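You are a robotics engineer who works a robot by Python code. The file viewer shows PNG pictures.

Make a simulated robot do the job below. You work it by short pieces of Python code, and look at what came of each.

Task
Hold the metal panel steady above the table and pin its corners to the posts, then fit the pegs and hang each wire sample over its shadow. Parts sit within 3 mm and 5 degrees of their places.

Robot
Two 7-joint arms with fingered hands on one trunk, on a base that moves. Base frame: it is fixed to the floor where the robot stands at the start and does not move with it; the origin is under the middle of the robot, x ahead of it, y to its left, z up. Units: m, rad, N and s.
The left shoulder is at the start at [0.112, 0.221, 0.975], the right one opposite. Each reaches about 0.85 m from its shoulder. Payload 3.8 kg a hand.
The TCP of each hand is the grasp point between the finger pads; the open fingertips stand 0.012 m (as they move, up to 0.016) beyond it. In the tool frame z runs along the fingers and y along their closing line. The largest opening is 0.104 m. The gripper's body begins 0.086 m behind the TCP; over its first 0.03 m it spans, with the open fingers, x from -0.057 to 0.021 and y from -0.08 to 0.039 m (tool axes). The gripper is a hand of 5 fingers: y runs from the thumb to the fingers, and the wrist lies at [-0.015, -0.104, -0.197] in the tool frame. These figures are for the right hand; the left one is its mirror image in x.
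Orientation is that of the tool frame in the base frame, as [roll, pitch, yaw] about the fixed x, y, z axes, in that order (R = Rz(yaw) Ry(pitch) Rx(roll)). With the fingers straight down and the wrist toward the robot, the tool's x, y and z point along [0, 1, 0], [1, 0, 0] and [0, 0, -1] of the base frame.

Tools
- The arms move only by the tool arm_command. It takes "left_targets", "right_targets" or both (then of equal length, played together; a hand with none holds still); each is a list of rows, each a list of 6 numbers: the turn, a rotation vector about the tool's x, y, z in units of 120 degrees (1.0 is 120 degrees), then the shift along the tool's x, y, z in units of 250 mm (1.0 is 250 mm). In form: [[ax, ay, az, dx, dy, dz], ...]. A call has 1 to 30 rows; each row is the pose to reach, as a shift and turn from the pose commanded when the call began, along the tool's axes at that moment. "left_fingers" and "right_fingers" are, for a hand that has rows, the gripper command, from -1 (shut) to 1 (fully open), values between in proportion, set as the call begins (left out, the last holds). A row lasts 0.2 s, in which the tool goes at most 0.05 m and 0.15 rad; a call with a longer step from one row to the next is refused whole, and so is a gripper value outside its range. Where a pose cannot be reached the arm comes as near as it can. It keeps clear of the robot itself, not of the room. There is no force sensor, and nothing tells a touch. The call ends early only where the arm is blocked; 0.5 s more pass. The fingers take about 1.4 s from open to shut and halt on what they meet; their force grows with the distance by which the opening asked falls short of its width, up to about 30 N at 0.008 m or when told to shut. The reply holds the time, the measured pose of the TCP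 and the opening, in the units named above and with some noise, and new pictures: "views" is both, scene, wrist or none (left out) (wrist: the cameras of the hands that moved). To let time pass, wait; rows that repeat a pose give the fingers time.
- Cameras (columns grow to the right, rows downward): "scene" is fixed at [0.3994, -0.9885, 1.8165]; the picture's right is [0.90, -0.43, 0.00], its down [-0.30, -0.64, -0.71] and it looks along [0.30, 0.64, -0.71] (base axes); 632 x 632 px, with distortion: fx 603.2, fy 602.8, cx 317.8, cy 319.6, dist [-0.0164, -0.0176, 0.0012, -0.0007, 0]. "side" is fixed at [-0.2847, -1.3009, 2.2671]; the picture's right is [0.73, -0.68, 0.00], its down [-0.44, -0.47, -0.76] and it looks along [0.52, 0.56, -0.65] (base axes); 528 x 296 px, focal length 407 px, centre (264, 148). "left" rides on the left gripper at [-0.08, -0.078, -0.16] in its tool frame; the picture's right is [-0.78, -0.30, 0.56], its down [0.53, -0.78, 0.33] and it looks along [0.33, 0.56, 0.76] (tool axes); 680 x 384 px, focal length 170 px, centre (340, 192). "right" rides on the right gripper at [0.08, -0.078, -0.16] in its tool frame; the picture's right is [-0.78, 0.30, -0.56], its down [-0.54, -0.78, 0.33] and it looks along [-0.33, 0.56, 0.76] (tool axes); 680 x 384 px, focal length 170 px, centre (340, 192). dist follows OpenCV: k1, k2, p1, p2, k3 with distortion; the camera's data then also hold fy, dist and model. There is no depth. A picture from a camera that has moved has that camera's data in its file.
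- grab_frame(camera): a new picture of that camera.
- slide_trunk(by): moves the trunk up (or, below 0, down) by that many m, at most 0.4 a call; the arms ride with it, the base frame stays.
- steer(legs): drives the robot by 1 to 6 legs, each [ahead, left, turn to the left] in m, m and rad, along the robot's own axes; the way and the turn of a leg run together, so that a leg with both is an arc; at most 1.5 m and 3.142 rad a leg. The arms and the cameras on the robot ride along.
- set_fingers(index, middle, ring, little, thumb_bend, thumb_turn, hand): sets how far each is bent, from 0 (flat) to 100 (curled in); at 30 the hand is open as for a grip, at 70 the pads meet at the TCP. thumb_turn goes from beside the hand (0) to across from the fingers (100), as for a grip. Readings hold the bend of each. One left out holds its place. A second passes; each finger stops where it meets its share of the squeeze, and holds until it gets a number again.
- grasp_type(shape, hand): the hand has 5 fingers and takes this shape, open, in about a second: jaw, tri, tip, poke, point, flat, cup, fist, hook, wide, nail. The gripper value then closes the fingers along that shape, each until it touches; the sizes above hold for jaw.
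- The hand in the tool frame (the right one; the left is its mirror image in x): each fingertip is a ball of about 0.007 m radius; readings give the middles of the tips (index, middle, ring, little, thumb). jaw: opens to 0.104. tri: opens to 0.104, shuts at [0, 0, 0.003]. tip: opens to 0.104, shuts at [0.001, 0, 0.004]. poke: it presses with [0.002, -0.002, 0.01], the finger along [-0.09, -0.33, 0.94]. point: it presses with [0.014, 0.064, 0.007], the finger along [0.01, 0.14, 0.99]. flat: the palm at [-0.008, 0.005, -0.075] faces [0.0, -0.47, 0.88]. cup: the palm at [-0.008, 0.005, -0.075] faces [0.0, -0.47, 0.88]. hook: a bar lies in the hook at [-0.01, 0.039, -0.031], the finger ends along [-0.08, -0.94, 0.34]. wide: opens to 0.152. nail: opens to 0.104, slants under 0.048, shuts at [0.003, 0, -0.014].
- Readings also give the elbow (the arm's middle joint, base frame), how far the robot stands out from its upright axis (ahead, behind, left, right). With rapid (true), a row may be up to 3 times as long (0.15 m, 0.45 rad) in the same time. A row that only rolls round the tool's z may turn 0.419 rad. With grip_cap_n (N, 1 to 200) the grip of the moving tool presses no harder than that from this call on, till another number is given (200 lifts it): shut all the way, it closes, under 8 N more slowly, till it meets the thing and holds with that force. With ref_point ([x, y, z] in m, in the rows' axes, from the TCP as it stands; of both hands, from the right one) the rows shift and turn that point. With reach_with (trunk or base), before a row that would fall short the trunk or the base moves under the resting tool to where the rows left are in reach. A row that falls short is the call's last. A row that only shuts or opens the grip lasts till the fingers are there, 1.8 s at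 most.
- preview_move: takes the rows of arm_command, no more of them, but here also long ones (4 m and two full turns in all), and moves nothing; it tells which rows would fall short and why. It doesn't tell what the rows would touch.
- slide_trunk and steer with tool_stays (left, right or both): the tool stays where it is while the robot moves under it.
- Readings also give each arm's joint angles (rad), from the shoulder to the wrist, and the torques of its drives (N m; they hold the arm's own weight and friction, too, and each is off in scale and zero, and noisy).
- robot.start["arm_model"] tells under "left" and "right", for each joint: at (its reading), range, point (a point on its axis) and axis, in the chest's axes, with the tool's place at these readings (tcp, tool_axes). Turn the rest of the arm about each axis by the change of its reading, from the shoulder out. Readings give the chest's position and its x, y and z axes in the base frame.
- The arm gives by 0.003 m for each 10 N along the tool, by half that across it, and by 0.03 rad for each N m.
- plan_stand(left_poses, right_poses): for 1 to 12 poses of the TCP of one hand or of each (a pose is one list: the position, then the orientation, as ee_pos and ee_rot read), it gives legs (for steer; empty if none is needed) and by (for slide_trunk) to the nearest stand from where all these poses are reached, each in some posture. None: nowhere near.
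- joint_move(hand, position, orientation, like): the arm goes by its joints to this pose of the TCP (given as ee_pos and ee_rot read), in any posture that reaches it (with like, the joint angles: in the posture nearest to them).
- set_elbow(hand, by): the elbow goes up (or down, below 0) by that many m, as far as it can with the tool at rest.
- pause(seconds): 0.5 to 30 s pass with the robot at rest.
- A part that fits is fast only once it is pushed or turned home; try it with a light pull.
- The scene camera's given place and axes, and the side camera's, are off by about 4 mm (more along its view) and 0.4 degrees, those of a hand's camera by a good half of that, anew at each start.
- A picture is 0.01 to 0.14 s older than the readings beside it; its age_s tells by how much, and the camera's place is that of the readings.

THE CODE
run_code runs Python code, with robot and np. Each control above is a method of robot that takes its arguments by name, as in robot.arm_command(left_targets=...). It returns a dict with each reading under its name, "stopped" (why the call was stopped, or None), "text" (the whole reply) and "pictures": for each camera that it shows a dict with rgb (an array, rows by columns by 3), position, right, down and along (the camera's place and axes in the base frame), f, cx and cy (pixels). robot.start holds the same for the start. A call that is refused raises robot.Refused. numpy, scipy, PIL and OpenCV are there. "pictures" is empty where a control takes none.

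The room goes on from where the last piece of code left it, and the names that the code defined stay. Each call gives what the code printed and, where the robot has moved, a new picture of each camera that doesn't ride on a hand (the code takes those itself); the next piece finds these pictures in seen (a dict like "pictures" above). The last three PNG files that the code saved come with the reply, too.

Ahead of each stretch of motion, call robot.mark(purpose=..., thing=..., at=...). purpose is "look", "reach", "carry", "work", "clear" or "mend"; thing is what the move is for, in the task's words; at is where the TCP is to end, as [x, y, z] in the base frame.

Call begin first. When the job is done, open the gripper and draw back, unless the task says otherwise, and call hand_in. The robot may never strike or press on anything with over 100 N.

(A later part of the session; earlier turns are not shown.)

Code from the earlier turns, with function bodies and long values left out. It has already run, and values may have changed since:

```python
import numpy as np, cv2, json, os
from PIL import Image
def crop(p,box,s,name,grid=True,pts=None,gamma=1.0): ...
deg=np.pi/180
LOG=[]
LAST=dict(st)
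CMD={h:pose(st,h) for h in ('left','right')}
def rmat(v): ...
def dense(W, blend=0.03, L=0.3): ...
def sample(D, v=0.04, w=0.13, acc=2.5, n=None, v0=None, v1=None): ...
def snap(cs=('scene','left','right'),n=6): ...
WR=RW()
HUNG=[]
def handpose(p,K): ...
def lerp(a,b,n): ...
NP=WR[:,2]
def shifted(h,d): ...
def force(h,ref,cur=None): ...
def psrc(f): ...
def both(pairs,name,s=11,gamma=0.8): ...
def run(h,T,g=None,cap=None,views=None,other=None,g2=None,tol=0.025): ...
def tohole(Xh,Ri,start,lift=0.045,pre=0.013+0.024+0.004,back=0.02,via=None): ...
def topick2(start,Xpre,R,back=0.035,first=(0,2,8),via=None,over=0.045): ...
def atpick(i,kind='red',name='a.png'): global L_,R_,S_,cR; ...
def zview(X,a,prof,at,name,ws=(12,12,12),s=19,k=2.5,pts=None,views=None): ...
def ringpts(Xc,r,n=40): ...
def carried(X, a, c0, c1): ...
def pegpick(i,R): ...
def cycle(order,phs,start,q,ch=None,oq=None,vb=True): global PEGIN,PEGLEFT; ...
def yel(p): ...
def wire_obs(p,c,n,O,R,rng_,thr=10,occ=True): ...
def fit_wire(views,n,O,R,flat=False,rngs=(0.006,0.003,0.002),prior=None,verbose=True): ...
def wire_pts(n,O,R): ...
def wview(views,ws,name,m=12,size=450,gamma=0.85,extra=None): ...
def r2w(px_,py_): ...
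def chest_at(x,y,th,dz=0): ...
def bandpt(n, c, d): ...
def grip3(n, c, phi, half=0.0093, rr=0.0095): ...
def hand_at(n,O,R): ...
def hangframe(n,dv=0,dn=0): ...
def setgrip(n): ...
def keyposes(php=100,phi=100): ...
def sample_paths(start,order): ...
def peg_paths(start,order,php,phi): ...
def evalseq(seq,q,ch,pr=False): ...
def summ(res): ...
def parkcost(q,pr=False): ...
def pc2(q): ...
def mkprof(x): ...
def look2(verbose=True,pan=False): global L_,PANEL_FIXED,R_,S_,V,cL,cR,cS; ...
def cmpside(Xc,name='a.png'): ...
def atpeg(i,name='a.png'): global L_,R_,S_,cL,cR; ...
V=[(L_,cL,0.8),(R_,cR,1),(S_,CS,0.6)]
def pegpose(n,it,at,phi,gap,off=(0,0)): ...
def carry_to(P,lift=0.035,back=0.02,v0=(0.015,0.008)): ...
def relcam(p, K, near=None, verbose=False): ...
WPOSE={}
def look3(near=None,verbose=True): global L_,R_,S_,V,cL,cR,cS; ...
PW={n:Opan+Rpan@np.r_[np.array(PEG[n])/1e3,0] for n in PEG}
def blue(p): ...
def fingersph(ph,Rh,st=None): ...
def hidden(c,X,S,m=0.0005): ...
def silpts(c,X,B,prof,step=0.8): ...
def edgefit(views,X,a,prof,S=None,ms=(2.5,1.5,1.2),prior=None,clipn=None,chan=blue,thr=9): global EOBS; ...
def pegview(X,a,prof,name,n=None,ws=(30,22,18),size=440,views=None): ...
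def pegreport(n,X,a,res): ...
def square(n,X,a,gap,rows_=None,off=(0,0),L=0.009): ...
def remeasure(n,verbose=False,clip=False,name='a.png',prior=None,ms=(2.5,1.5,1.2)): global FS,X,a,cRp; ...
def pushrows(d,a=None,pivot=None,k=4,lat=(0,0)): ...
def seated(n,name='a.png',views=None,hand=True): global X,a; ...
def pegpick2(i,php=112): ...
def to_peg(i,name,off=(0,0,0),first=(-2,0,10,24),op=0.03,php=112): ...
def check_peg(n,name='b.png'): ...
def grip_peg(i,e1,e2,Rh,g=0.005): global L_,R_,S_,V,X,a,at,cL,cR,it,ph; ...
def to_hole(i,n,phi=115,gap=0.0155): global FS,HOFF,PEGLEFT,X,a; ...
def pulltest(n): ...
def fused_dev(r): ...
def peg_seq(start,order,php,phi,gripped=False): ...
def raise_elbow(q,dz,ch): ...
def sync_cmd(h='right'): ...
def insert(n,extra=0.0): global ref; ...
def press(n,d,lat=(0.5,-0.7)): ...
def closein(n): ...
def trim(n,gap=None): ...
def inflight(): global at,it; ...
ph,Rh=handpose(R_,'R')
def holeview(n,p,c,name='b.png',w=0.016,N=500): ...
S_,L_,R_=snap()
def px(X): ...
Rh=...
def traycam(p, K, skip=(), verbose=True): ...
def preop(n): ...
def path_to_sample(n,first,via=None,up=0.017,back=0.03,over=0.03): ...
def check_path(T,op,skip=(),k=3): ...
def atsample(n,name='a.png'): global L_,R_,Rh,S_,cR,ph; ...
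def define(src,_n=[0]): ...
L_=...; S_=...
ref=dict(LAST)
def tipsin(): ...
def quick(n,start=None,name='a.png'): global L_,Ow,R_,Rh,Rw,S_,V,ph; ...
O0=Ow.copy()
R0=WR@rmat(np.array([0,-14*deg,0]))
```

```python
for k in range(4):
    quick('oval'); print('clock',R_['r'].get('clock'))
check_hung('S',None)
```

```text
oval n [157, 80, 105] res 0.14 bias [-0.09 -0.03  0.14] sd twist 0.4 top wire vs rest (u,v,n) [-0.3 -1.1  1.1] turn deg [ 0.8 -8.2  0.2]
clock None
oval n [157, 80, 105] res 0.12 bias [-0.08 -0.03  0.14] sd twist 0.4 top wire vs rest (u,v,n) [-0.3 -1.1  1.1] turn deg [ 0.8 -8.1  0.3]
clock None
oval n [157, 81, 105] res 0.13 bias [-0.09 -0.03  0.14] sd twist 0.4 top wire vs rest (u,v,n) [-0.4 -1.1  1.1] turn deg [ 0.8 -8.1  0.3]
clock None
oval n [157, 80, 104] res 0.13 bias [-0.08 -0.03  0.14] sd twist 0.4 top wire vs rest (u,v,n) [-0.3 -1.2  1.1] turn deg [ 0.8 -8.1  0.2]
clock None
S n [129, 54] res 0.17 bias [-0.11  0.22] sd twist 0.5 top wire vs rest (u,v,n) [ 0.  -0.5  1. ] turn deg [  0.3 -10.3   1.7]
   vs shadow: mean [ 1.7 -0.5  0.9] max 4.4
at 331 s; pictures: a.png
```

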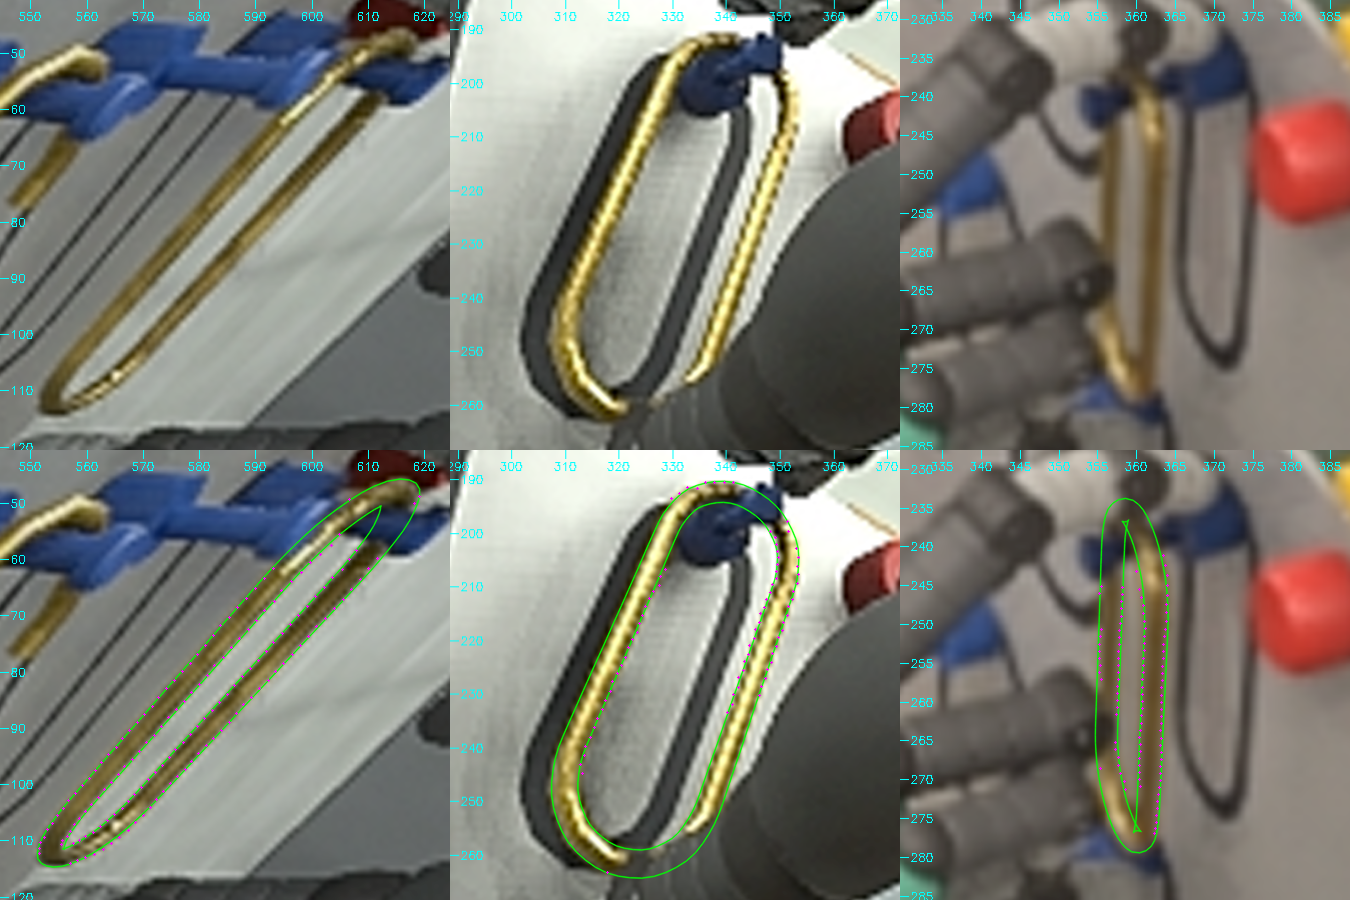

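```python
define('''
def tip_now(k=0): return ph+Rh@np.array(LAST['right_fingertips'])[k]
def tip_to(n,u,v,nn,k=0):
    # commanded pose that brings fingertip k to (u,v) from the neck and nn from the wire's nominal plane (mm)
    return (CMD['right'][0]+neck(n)+WR@np.array([u,v,nn])/1e3-tip_now(k),CMD['right'][1])
def tipgap(n,k=0):
    W=wire_pts(n,Ow,Rw); t=tip_now(k); d=np.linalg.norm(W-t,axis=1); i=d.argmin()
    print('tip at',np.round((t-neck(n))@WR*1e3,1),'to wire',np.round((W[i]-t)@WR*1e3,1),'gap %.1f'%(d[i]*1e3-9.5)); return (W[i]-t)@WR*1e3
''')
tipgap('oval')
A=tip_to('oval',15,-8,24); B=tip_to('oval',15,-8,16); p,R=CMD['right']; d=(A[0]-p)@NP
T=sample(dense([CMD['right'],(p+NP*d,R),A,B],[0.006,0.005]),v=0.02,v1=(0.006,0.004))
c,ok=check_path(T,0.104,k=0); print(np.round([(t[0]-p)@WR*1e3 for t in T],1))
```

```text
tip at [-8.3 18.3 -2.4] to wire [  3.5 -15.    2.8] gap 6.1
 n 7 end [ 1.03  0.98 -1.53  1.72 -1.25 -1.28  2.29] margin 0.71 maxdq 0.05 travel 0.6 min|j6| 1.24 err 0.0000 elbow [ 0.39 -0.57  1.18]
clear mm: Poval 4@6, panel 13@0, NTR 14@6, Pcotter 19@0, postR 30@0, Ppear 59@0
every row is in reach
right fingertips at the last pose, as now bent (base frame): [[0.794, -0.302, 1.201], [0.795, -0.32, 1.203], [0.735, -0.34, 1.14], [0.728, -0.353, 1.139], [0.788, -0.313, 1.085]]
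[[ -0.    0.    4. ]
 [  0.    0.   15.9]
 [  7.1  -7.9  26.4]
 [ 18.5 -20.9  26.4]
 [ 23.3 -26.2  23.2]
 [ 23.3 -26.3  19.6]
 [ 23.3 -26.3  18.4]]
at 333 s; pictures: scene, side
```

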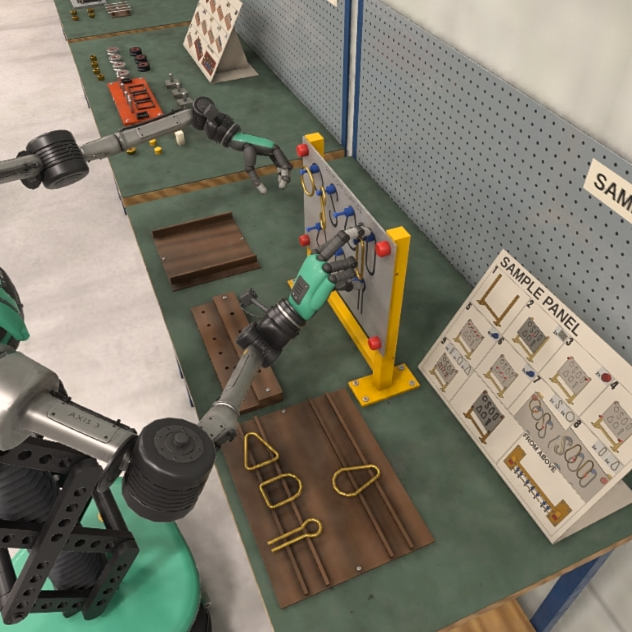

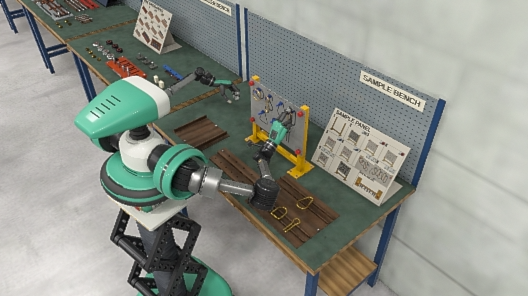

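```python
robot.mark(purpose='mend',thing='wire sample: oval link',at=[float(x) for x in B[0]])
run('right',T); quick('oval'); tipgap('oval'); print(LAST['right_fingertips'][0],LAST['clock'])
```

```text
oval n [152, 100, 67] res 0.10 bias [-0.08 -0.02  0.17] sd twist 0.4 top wire vs rest (u,v,n) [-0.5 -0.5  1. ] turn deg [ 0.8 -8.3  0.4]
tip at [15.3 -7.4 15.3] to wire [ -1.2  -1.3 -12.4] gap 3.0
[0.0089, 0.0571, 0.0047] 335.0
at 336 s; pictures: scene, side, a.png
```

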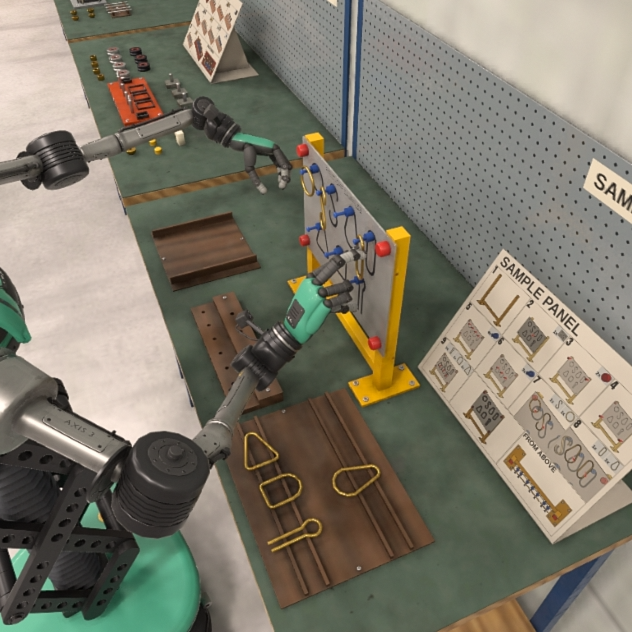

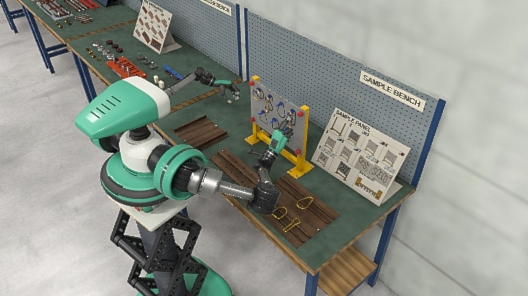

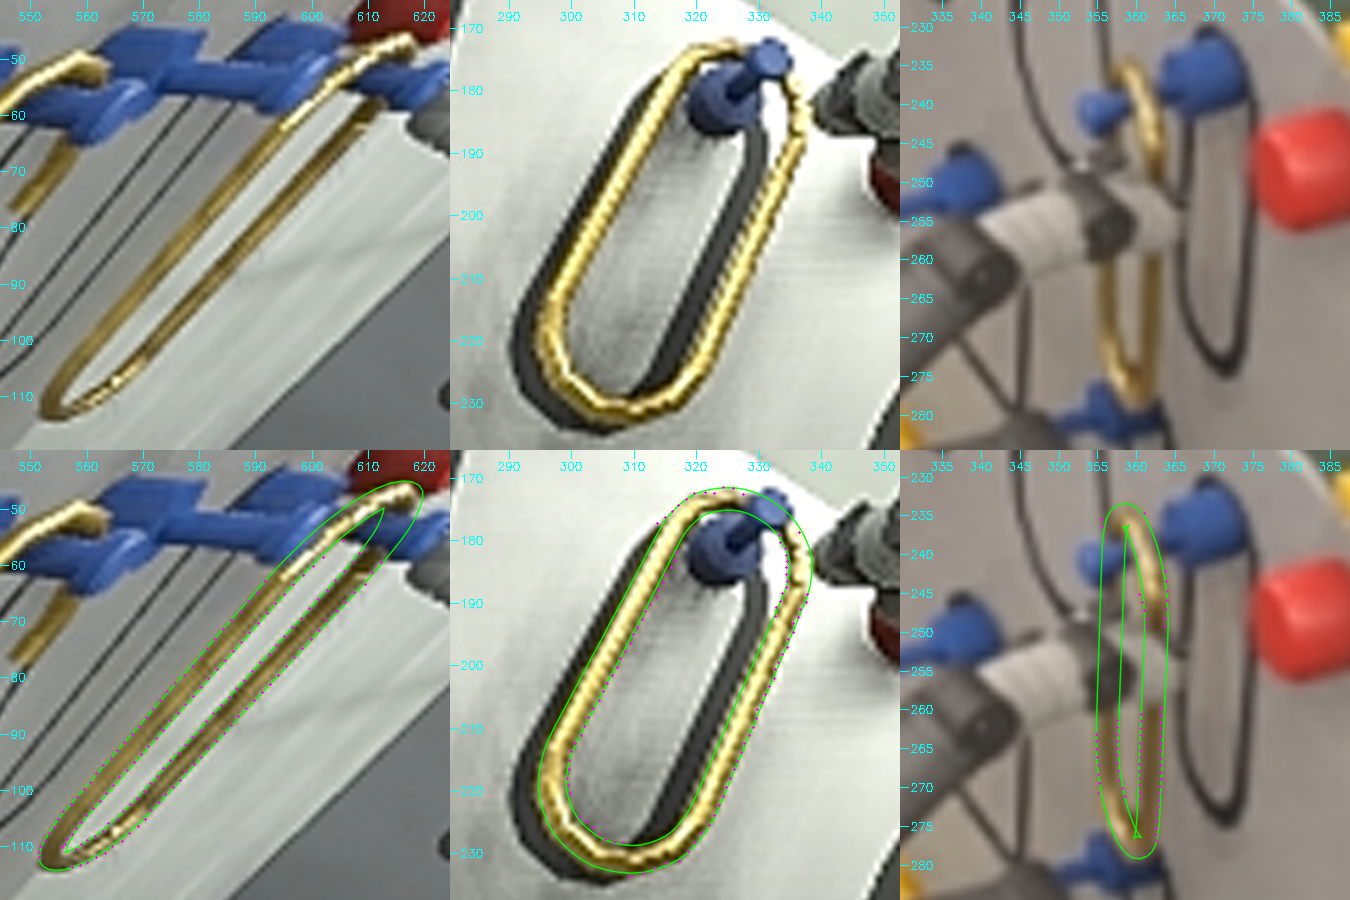

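```python
run('right',lerp(CMD['right'],shifted('right',[-0.7,0,-4.0]),3)); quick('oval'); tipgap('oval'); print(LAST['clock'])
```

```text
oval n [149, 91, 60] res 0.11 bias [-0.08 -0.02  0.17] sd twist 0.4 top wire vs rest (u,v,n) [-0.6 -0.5  1.1] turn deg [ 0.8 -8.3  0.6]
tip at [14.8 -7.5 12.3] to wire [-0.7 -1.2 -9.3] gap -0.1
338.7
at 340 s; pictures: scene, side, a.png
```

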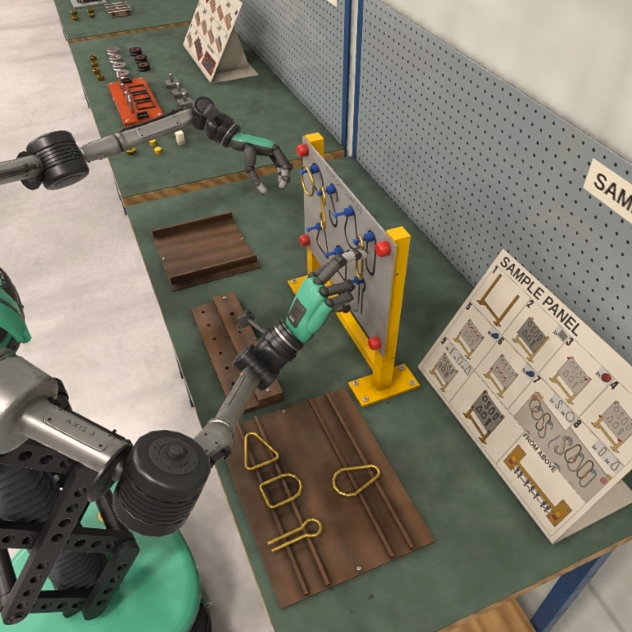

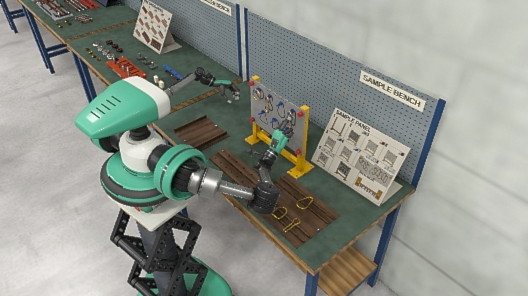

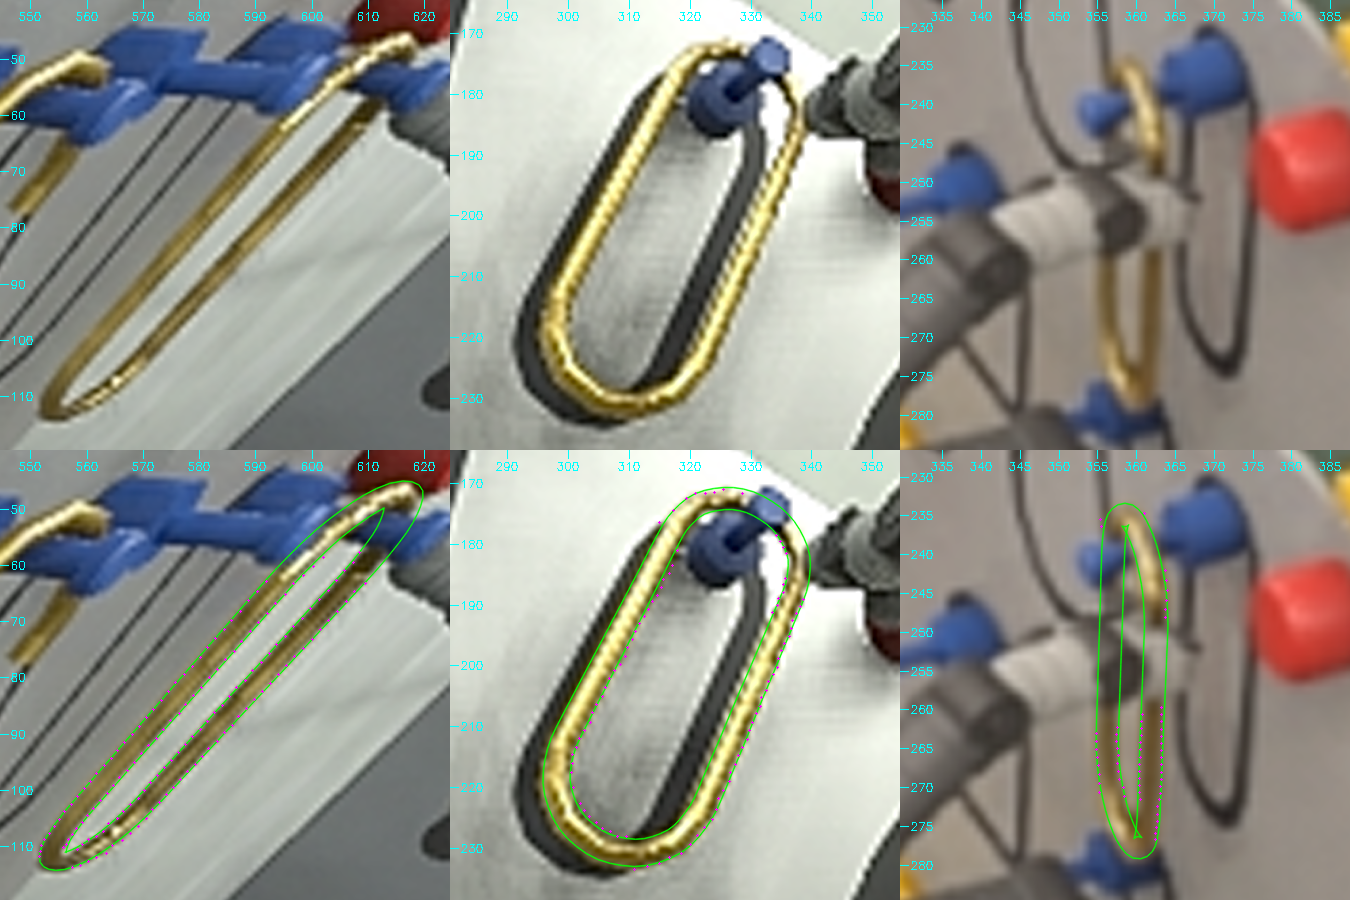

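```python
run('right',lerp(CMD['right'],shifted('right',[-0.3,0,-3.0]),3)); quick('oval'); tipgap('oval'); print(LAST['clock'])
```

```text
oval n [70, 92, 52] res 0.13 bias [-0.07 -0.04  0.2 ] sd twist 0.7 top wire vs rest (u,v,n) [-0.3 -0.2  0.8] turn deg [0.2 1.7 0.5]
tip at [14.6 -8.5  8.9] to wire [-0.1  0.2 -8.6] gap -0.9
342.7
at 344 s; pictures: scene, side, a.png
```

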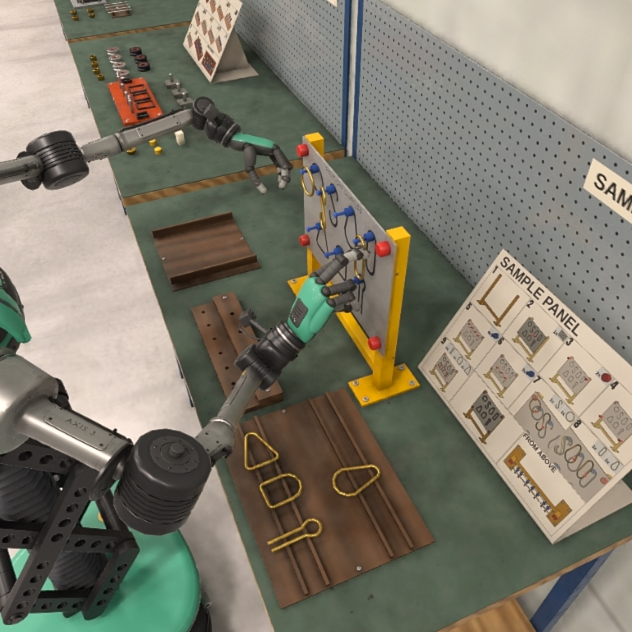

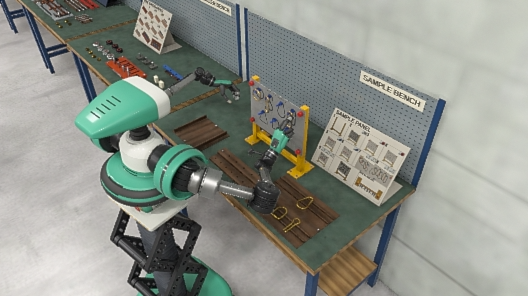

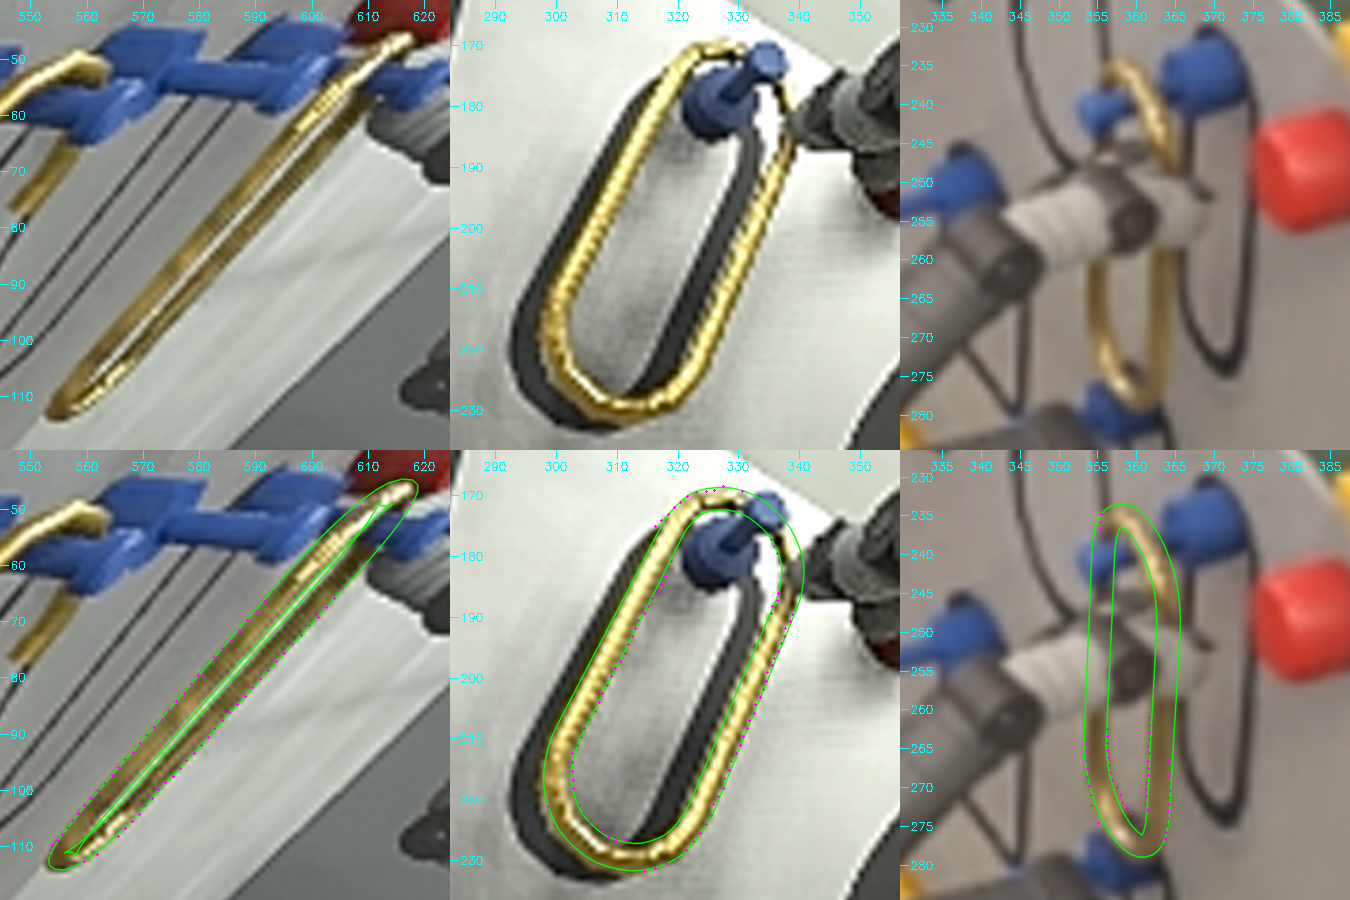

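```python
HUNG.append('oval'); keep=(Ow.copy(),Rw.copy())
next_sample('oval','pear',first=(2,9),back=0.02,out=0.012); WPOSE['oval']=keep
err,dR=atsample('pear'); check_hung('S',None); check_hung('oval')
```

```text
n 19 end [ 1.18  1.37 -1.62  1.68  0.89 -0.61  0.87] margin 0.40 maxdq 0.23 travel 6.3 min|j6| 0.61 err 0.0000 elbow [ 0.32 -0.63  1.24]
clear mm: table 24@13, Hoval 42@0, panel 49@0, postR 53@0, NTR 58@0, Poval 63@0
every row is in reach
right fingertips at the last pose, as now bent (base frame): [[0.754, -0.505, 0.892], [0.755, -0.523, 0.892], [0.689, -0.537, 0.951], [0.688, -0.549, 0.958], [0.638, -0.51, 0.894
right [ 0.6974 -0.5127  0.8951] [-3.137 -0.001  1.541] open 0.0983  dev mm [-1.4 -0.5 -1. ] mrad [ 1.  5. -3.]
   q [1.154, 1.372, -1.593, 1.677, 0.897, -0.609, 0.86] tau [9.76, 4.66, 7.41, 0.22, -0.41, 0.51, -0.01] bend [31.0, 30.0, 95.0, 96.0, 13.0, 97.0]
t 350.0 base [0.1546, -0.1506, 0.134] chest [0.1351, -0.1515, 1.2795] [0.9907, 0.1327, -0.0314]
traycam R [48, 49, 63, 92] [ 1.1 -3.2 -2.5 -2.   0.4 -0.9] res 0.10
pear n [92] res px 0.06 vs tray [-0.1  0.1  0.1] yaw 0.2
to go (cam) [  2.7   1.5 -16.5] (fused) [  1.4   1.  -17.1] turn [-2. -3.  7.]
tips [[9.6, 58.4, 2.8], [-9.2, 59.3, 4.3], [-0.2, -58.7, 2.0]]
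S n [128, 54] res 0.17 bias [-0.11  0.22] sd twist 0.5 top wire vs rest (u,v,n) [-0.  -0.5  1. ] turn deg [  0.2 -10.4   1.8]
   vs shadow: mean [ 1.6 -0.5  0.9] max 4.4
oval n [72, 104] res 0.12 bias [-0.08  0.14] sd twist 0.5 top wire vs rest (u,v,n) [-0.1 -1.6  0.9] turn deg [0.1 1.5 0.4]
   vs shadow: mean [ 1.1 -2.2  0.7] max 2.9
at 350 s; pictures: scene, side, a.png, b.png
```

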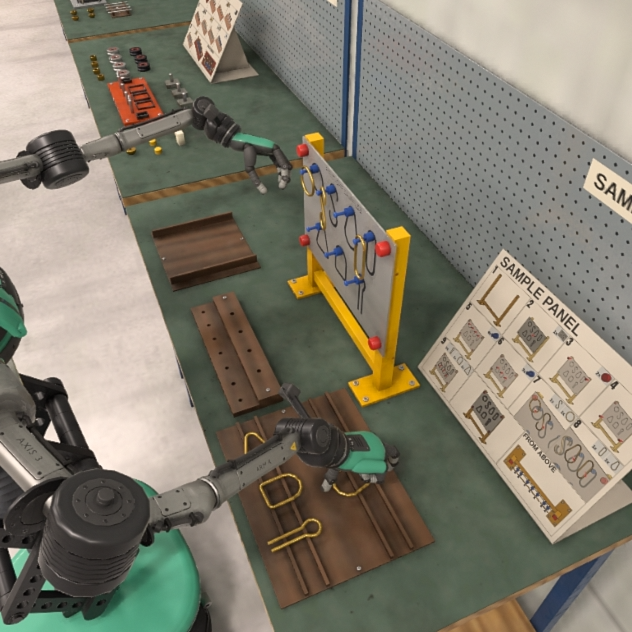

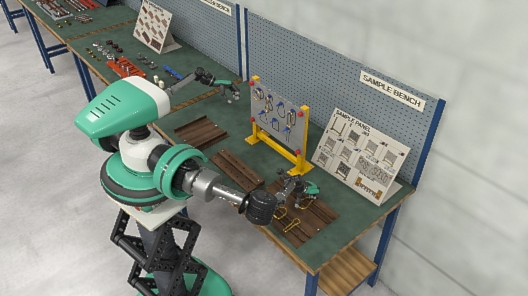

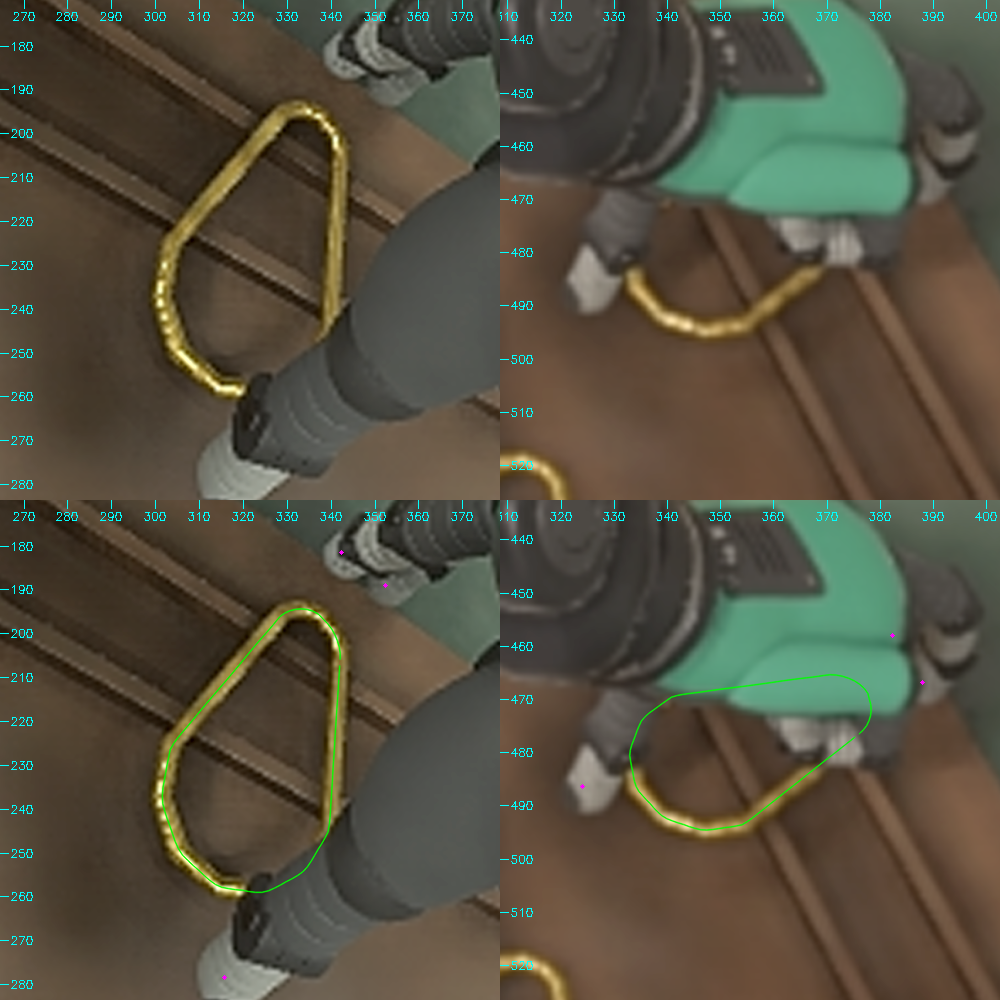

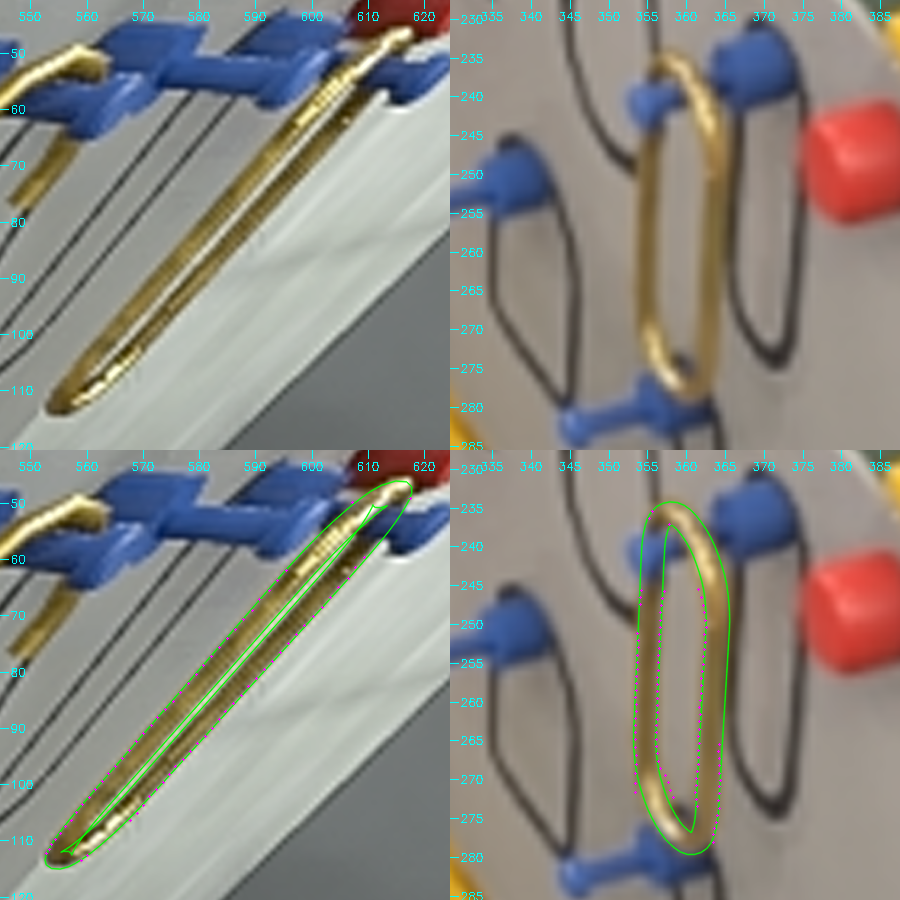

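```python
for s in LOG[-14:]:
    print(s['clock'],s['right_opening'],s['right_bend'],s['right_fingertips'][4])
print(LAST['text'][-900:])
r=robot.grab_frame(camera='right'); print({k:v for k,v in r.items() if k not in ('pictures','text')})
a=crop(R_,(285,190,405,310),5,None,gamma=0.7); b=crop(S_,(300,420,400,520),6,None,gamma=0.7)
Image.fromarray(np.hstack([a,b])).save('a.png')
```

```text
304.6 0.1036 [30.0, 30.0, 95.0, 96.0, 30.0, 97.0] [0.0004, -0.0585, 0.0024]
305.7 0.1036 [30.0, 30.0, 95.0, 96.0, 30.0, 97.0] [0.0004, -0.0585, 0.0024]
306.8 0.0853 [36.0, 38.0, 97.0, 99.0, 38.0, 98.0] [0.0, -0.0506, 0.0031]
307.9 0.0853 [36.0, 38.0, 99.0, 100.0, 37.0, 98.0] [0.0, -0.0506, 0.0031]
312.0 0.0816 [37.0, 39.0, 100.0, 100.0, 40.0, 98.0] [0.0003, -0.051, 0.0019]
313.5 0.0828 [36.0, 39.0, 100.0, 100.0, 39.0, 98.0] [0.002, -0.0507, 0.0035]
314.2 0.0822 [37.0, 39.0, 100.0, 100.0, 39.0, 98.0] [0.0019, -0.0501, 0.0018]
315.2 0.084 [36.0, 39.0, 100.0, 100.0, 38.0, 98.0] [0.0004, -0.049, 0.0028]
316.0 0.0779 [38.0, 41.0, 100.0, 100.0, 41.0, 99.0] [-0.0002, -0.0425, 0.0039]
321.1 0.0976 [31.0, 30.0, 95.0, 96.0, 33.0, 97.0] [-0.0002, -0.0587, 0.002]
335.0 0.0976 [31.0, 30.0, 95.0, 96.0, 33.0, 97.0] [-0.0002, -0.0587, 0.002]
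338.7 0.0976 [31.0, 30.0, 95.0, 96.0, 33.0, 97.0] [-0.0002, -0.0587, 0.002]
342.7 0.0976 [31.0, 30.0, 95.0, 96.0, 33.0, 97.0] [-0.0002, -0.0587, 0.002]
350.0 0.0983 [31.0, 30.0, 95.0, 96.0, 13.0, 97.0] [-0.0002, -0.0587, 0.002]
1.45, 3.83, 5.43, 0.96, 0.5, -0.01]
left_elbow: [0.3938, 0.2086, 1.2048]
right_ee_pos: [0.6974, -0.5127, 0.8951]
right_ee_rot: [-3.137, -0.001, 1.541]
right_opening: 0.0983
right_shape: tri
right_bend: [31.0, 30.0, 95.0, 96.0, 13.0, 97.0]
right_fingertips: [[0.0096, 0.0584, 0.0028], [-0.0092, 0.0593, 0.0043], [-0.0251, -0.0056, -0.0547], [-0.0371, -0.0081, -0.0621], [-0.0002, -0.0587, 0.002]]
right_joint angles: [1.154, 1.372, -1.593, 1.677, 0.897, -0.609, 0.86]
right_joint torques: [9.76, 4.66, 7.41, 0.22, -0.41, 0.51, -0.01]
right_elbow: [0.3179, -0.6299, 1.241]
right joints allow a turn about the tool's z of: [2.618, -0.175]
trunk travel left (down, up): [-0.349, 0.107]
robot x, y, heading: [0.1546, -0.1506, 0.134]
stands out: [0.756, 0.358, 0.412, 0.561]
chest position: [0.1351, -0.1515, 1.2795]
chest axes: [[0.9907, 0.1327, -0.0314], [-0.1327, 0.9912, 0.0], [0.0312, 0.0041, 0.9995]]
{'stopped': None, 'taken': ''}
at 350 s; pictures: a.png
```

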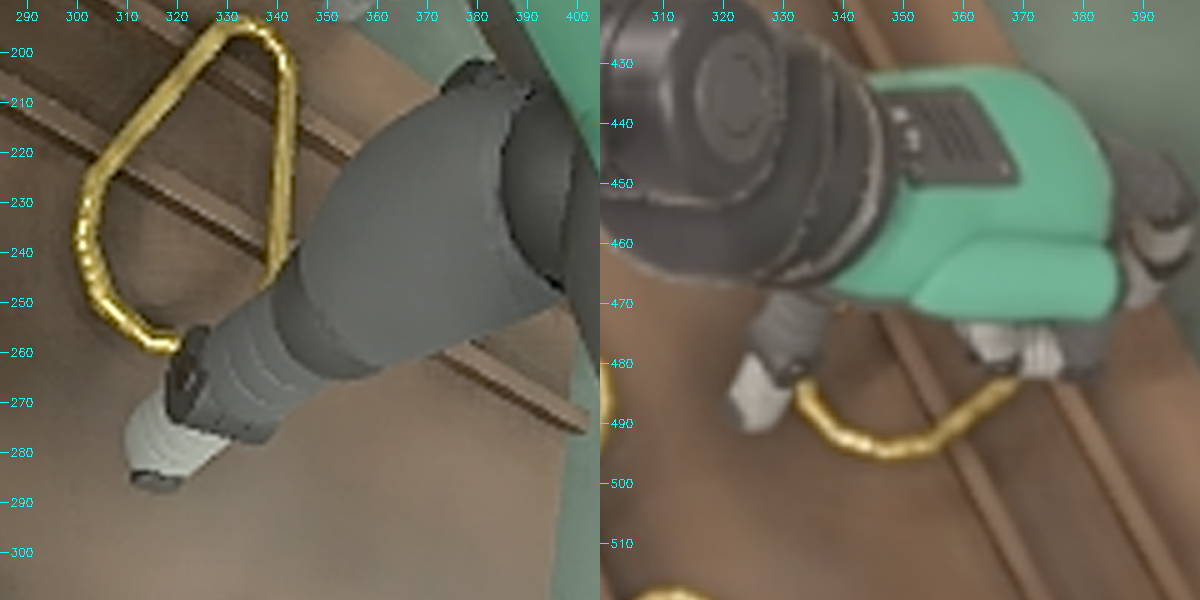

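```python
define('''
def descend(n,err,dR,dz=0.0,cap=None,g=None):
    global ref
    ref=dict(LAST); p,R=CMD['right']; lat=np.array([err[0],err[1],0]); ver=np.array([0,0,err[2]+dz]); w=rvec(dR)
    run('right',[(p+lat*s+ver*t,rmat(w*s)@R) for s,t in ((0.6,0.15),(1,0.5),(1,0.85),(1,1))],g=g,cap=cap); print('F',np.round(force('right',ref),1),LAST['right_opening'],LAST['right_bend'])
def close_on(n,cap=8,sq=0.012):
    run('right',[CMD['right']],g=gval(GRIP[n][2]-sq),cap=cap); show(hs=('right',)); print('tips',np.round(np.array(LAST['right_fingertips'])[[0,1,4]]*1e3,1).tolist()); held(n)
''')
descend('pear',err,dR,dz=-0.0007,cap=8,g=1.0)
err,dR=atsample('pear')
```

```text
F [0.5 0.6 0.5] 0.1008 [31.0, 30.0, 95.0, 96.0, 32.0, 97.0]
traycam R [37, 39, 54, 80] [ 1.2 -4.9 -0.6 -2.2 -0.6 -1.1] res 0.11
pear n [80] res px 0.07 vs tray [-0.1 -0.   0. ] yaw 0.0
to go (cam) [0.1 0.2 1.3] (fused) [-1.3 -0.8  0.8] turn [ 2.  6. -5.]
tips [[9.6, 57.1, 2.9], [-9.2, 59.3, 4.3], [-0.2, -58.7, 2.0]]
at 351 s; pictures: scene, side, a.png
```

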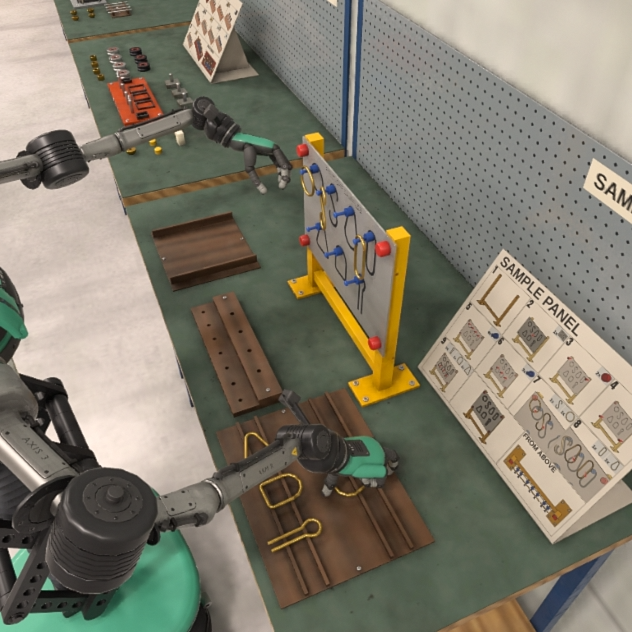

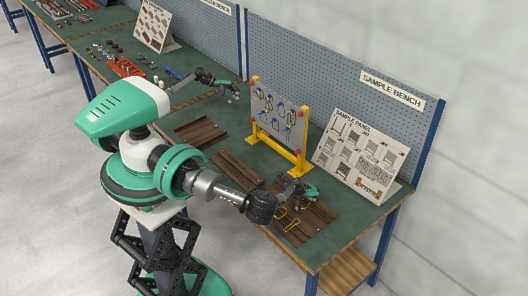

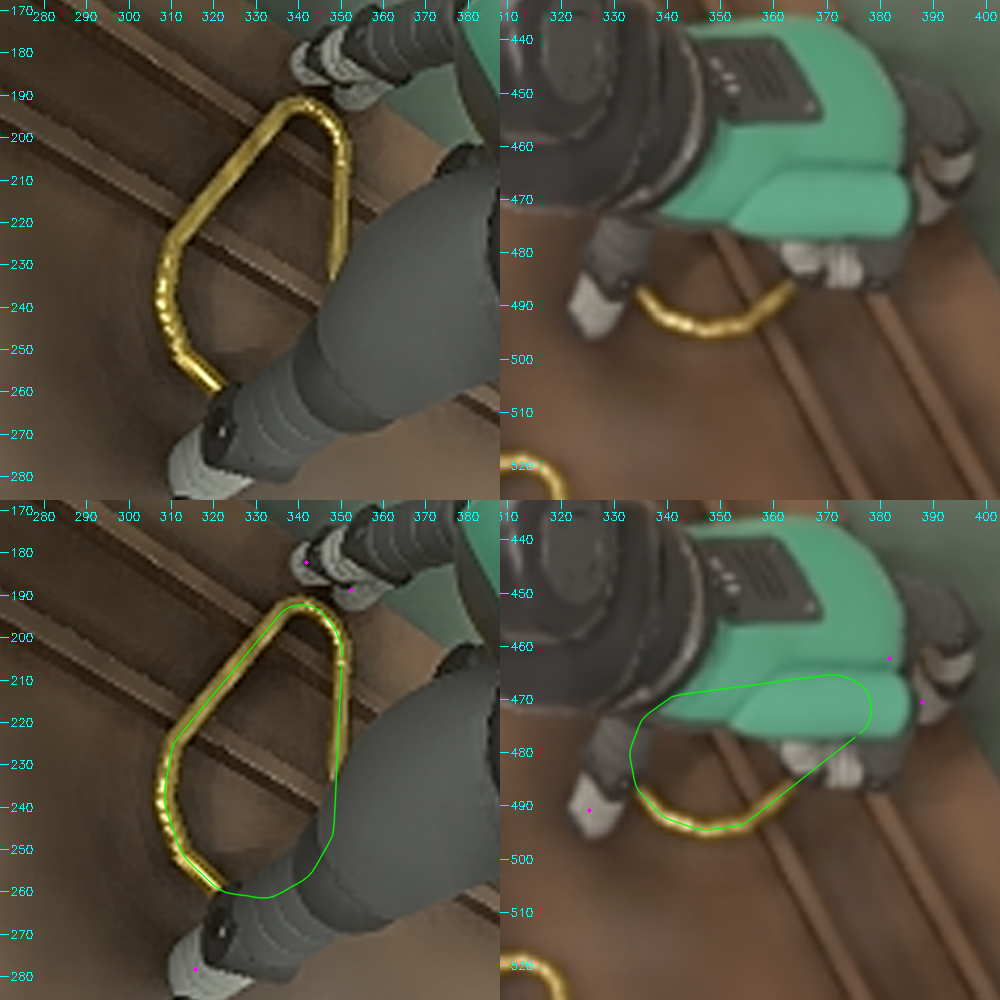

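```python
close_on('pear',cap=8)
```

```text
right [ 0.7006 -0.5109  0.878 ] [3.138 0.001 1.55 ] open 0.0902  dev mm [-0.6 -0.1 -0.8] mrad [ 1. -1. -1.]
   q [1.122, 1.339, -1.6, 1.639, 0.85, -0.569, 0.895] tau [9.96, 4.88, 7.19, -0.07, -0.31, 0.41, -0.05] bend [37.0, 38.0, 98.0, 99.0, 35.0, 98.0]
t 352.1 base [0.1546, -0.1506, 0.134] chest [0.1351, -0.1515, 1.2795] [0.9907, 0.1327, -0.0315]
tips [[8.9, 49.3, 4.6], [-9.4, 48.4, 4.6], [-0.2, -49.1, 4.1]]
traycam R [37, 39, 54] [ 1.2  0.  -0.9 -1.3 -0.6 -1.3] res 0.13
pear n [82, 29] res px 0.06 vs tray [ 1.4 -0.4 -0.9] turn deg [-0.3  1.  -1.2]
tips in sample [[-9.4, 9.9, -1.8], [8.9, 9.4, -1.8], [2.2, -88.2, -3.2]] dist [6.8 6.6 9.8]
at 352 s; pictures: scene, side, a.png
```

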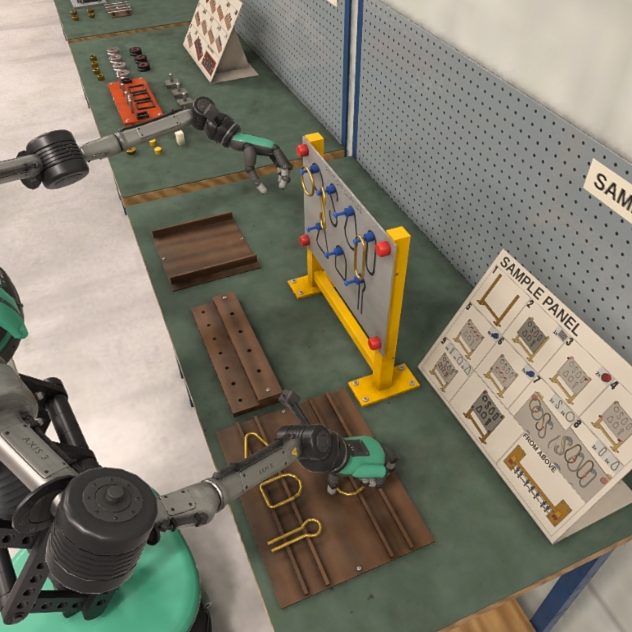

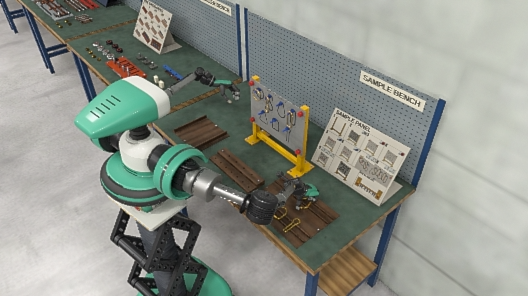

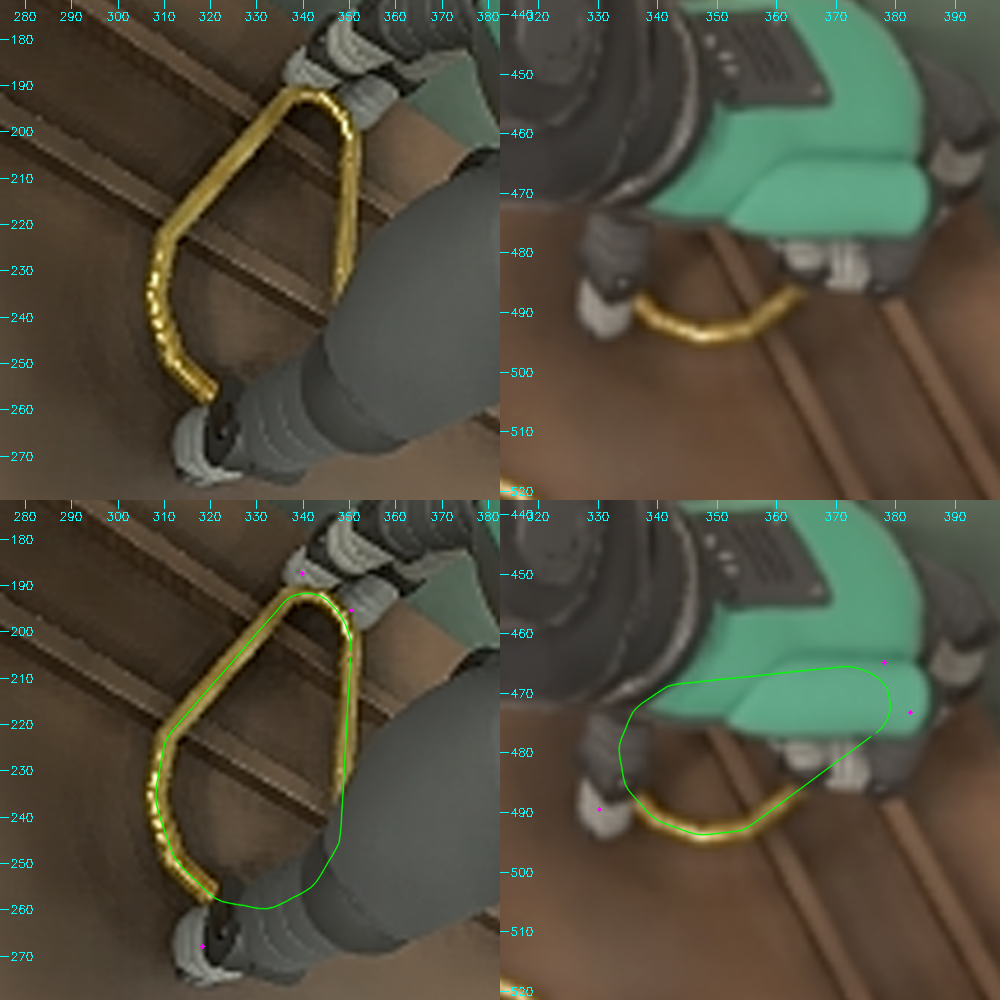

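```python
lift('pear'); print(LAST['right_bend'])
```

```text
[[8.9, 49.3, 4.6], [-8.7, 48.7, 5.2], [-0.7, -49.2, 4.4]]
pear n [82] res px 0.09 in hand [-0.2 39.1  3. ] moved [ 0.  -0.1  0.3] turned [ 0.1 -3.  -0.5] vs plan [ 1.2 -3.2  1. ]
[37.0, 38.0, 100.0, 100.0, 35.0, 99.0]
at 353 s; pictures: scene, side, a.png
```

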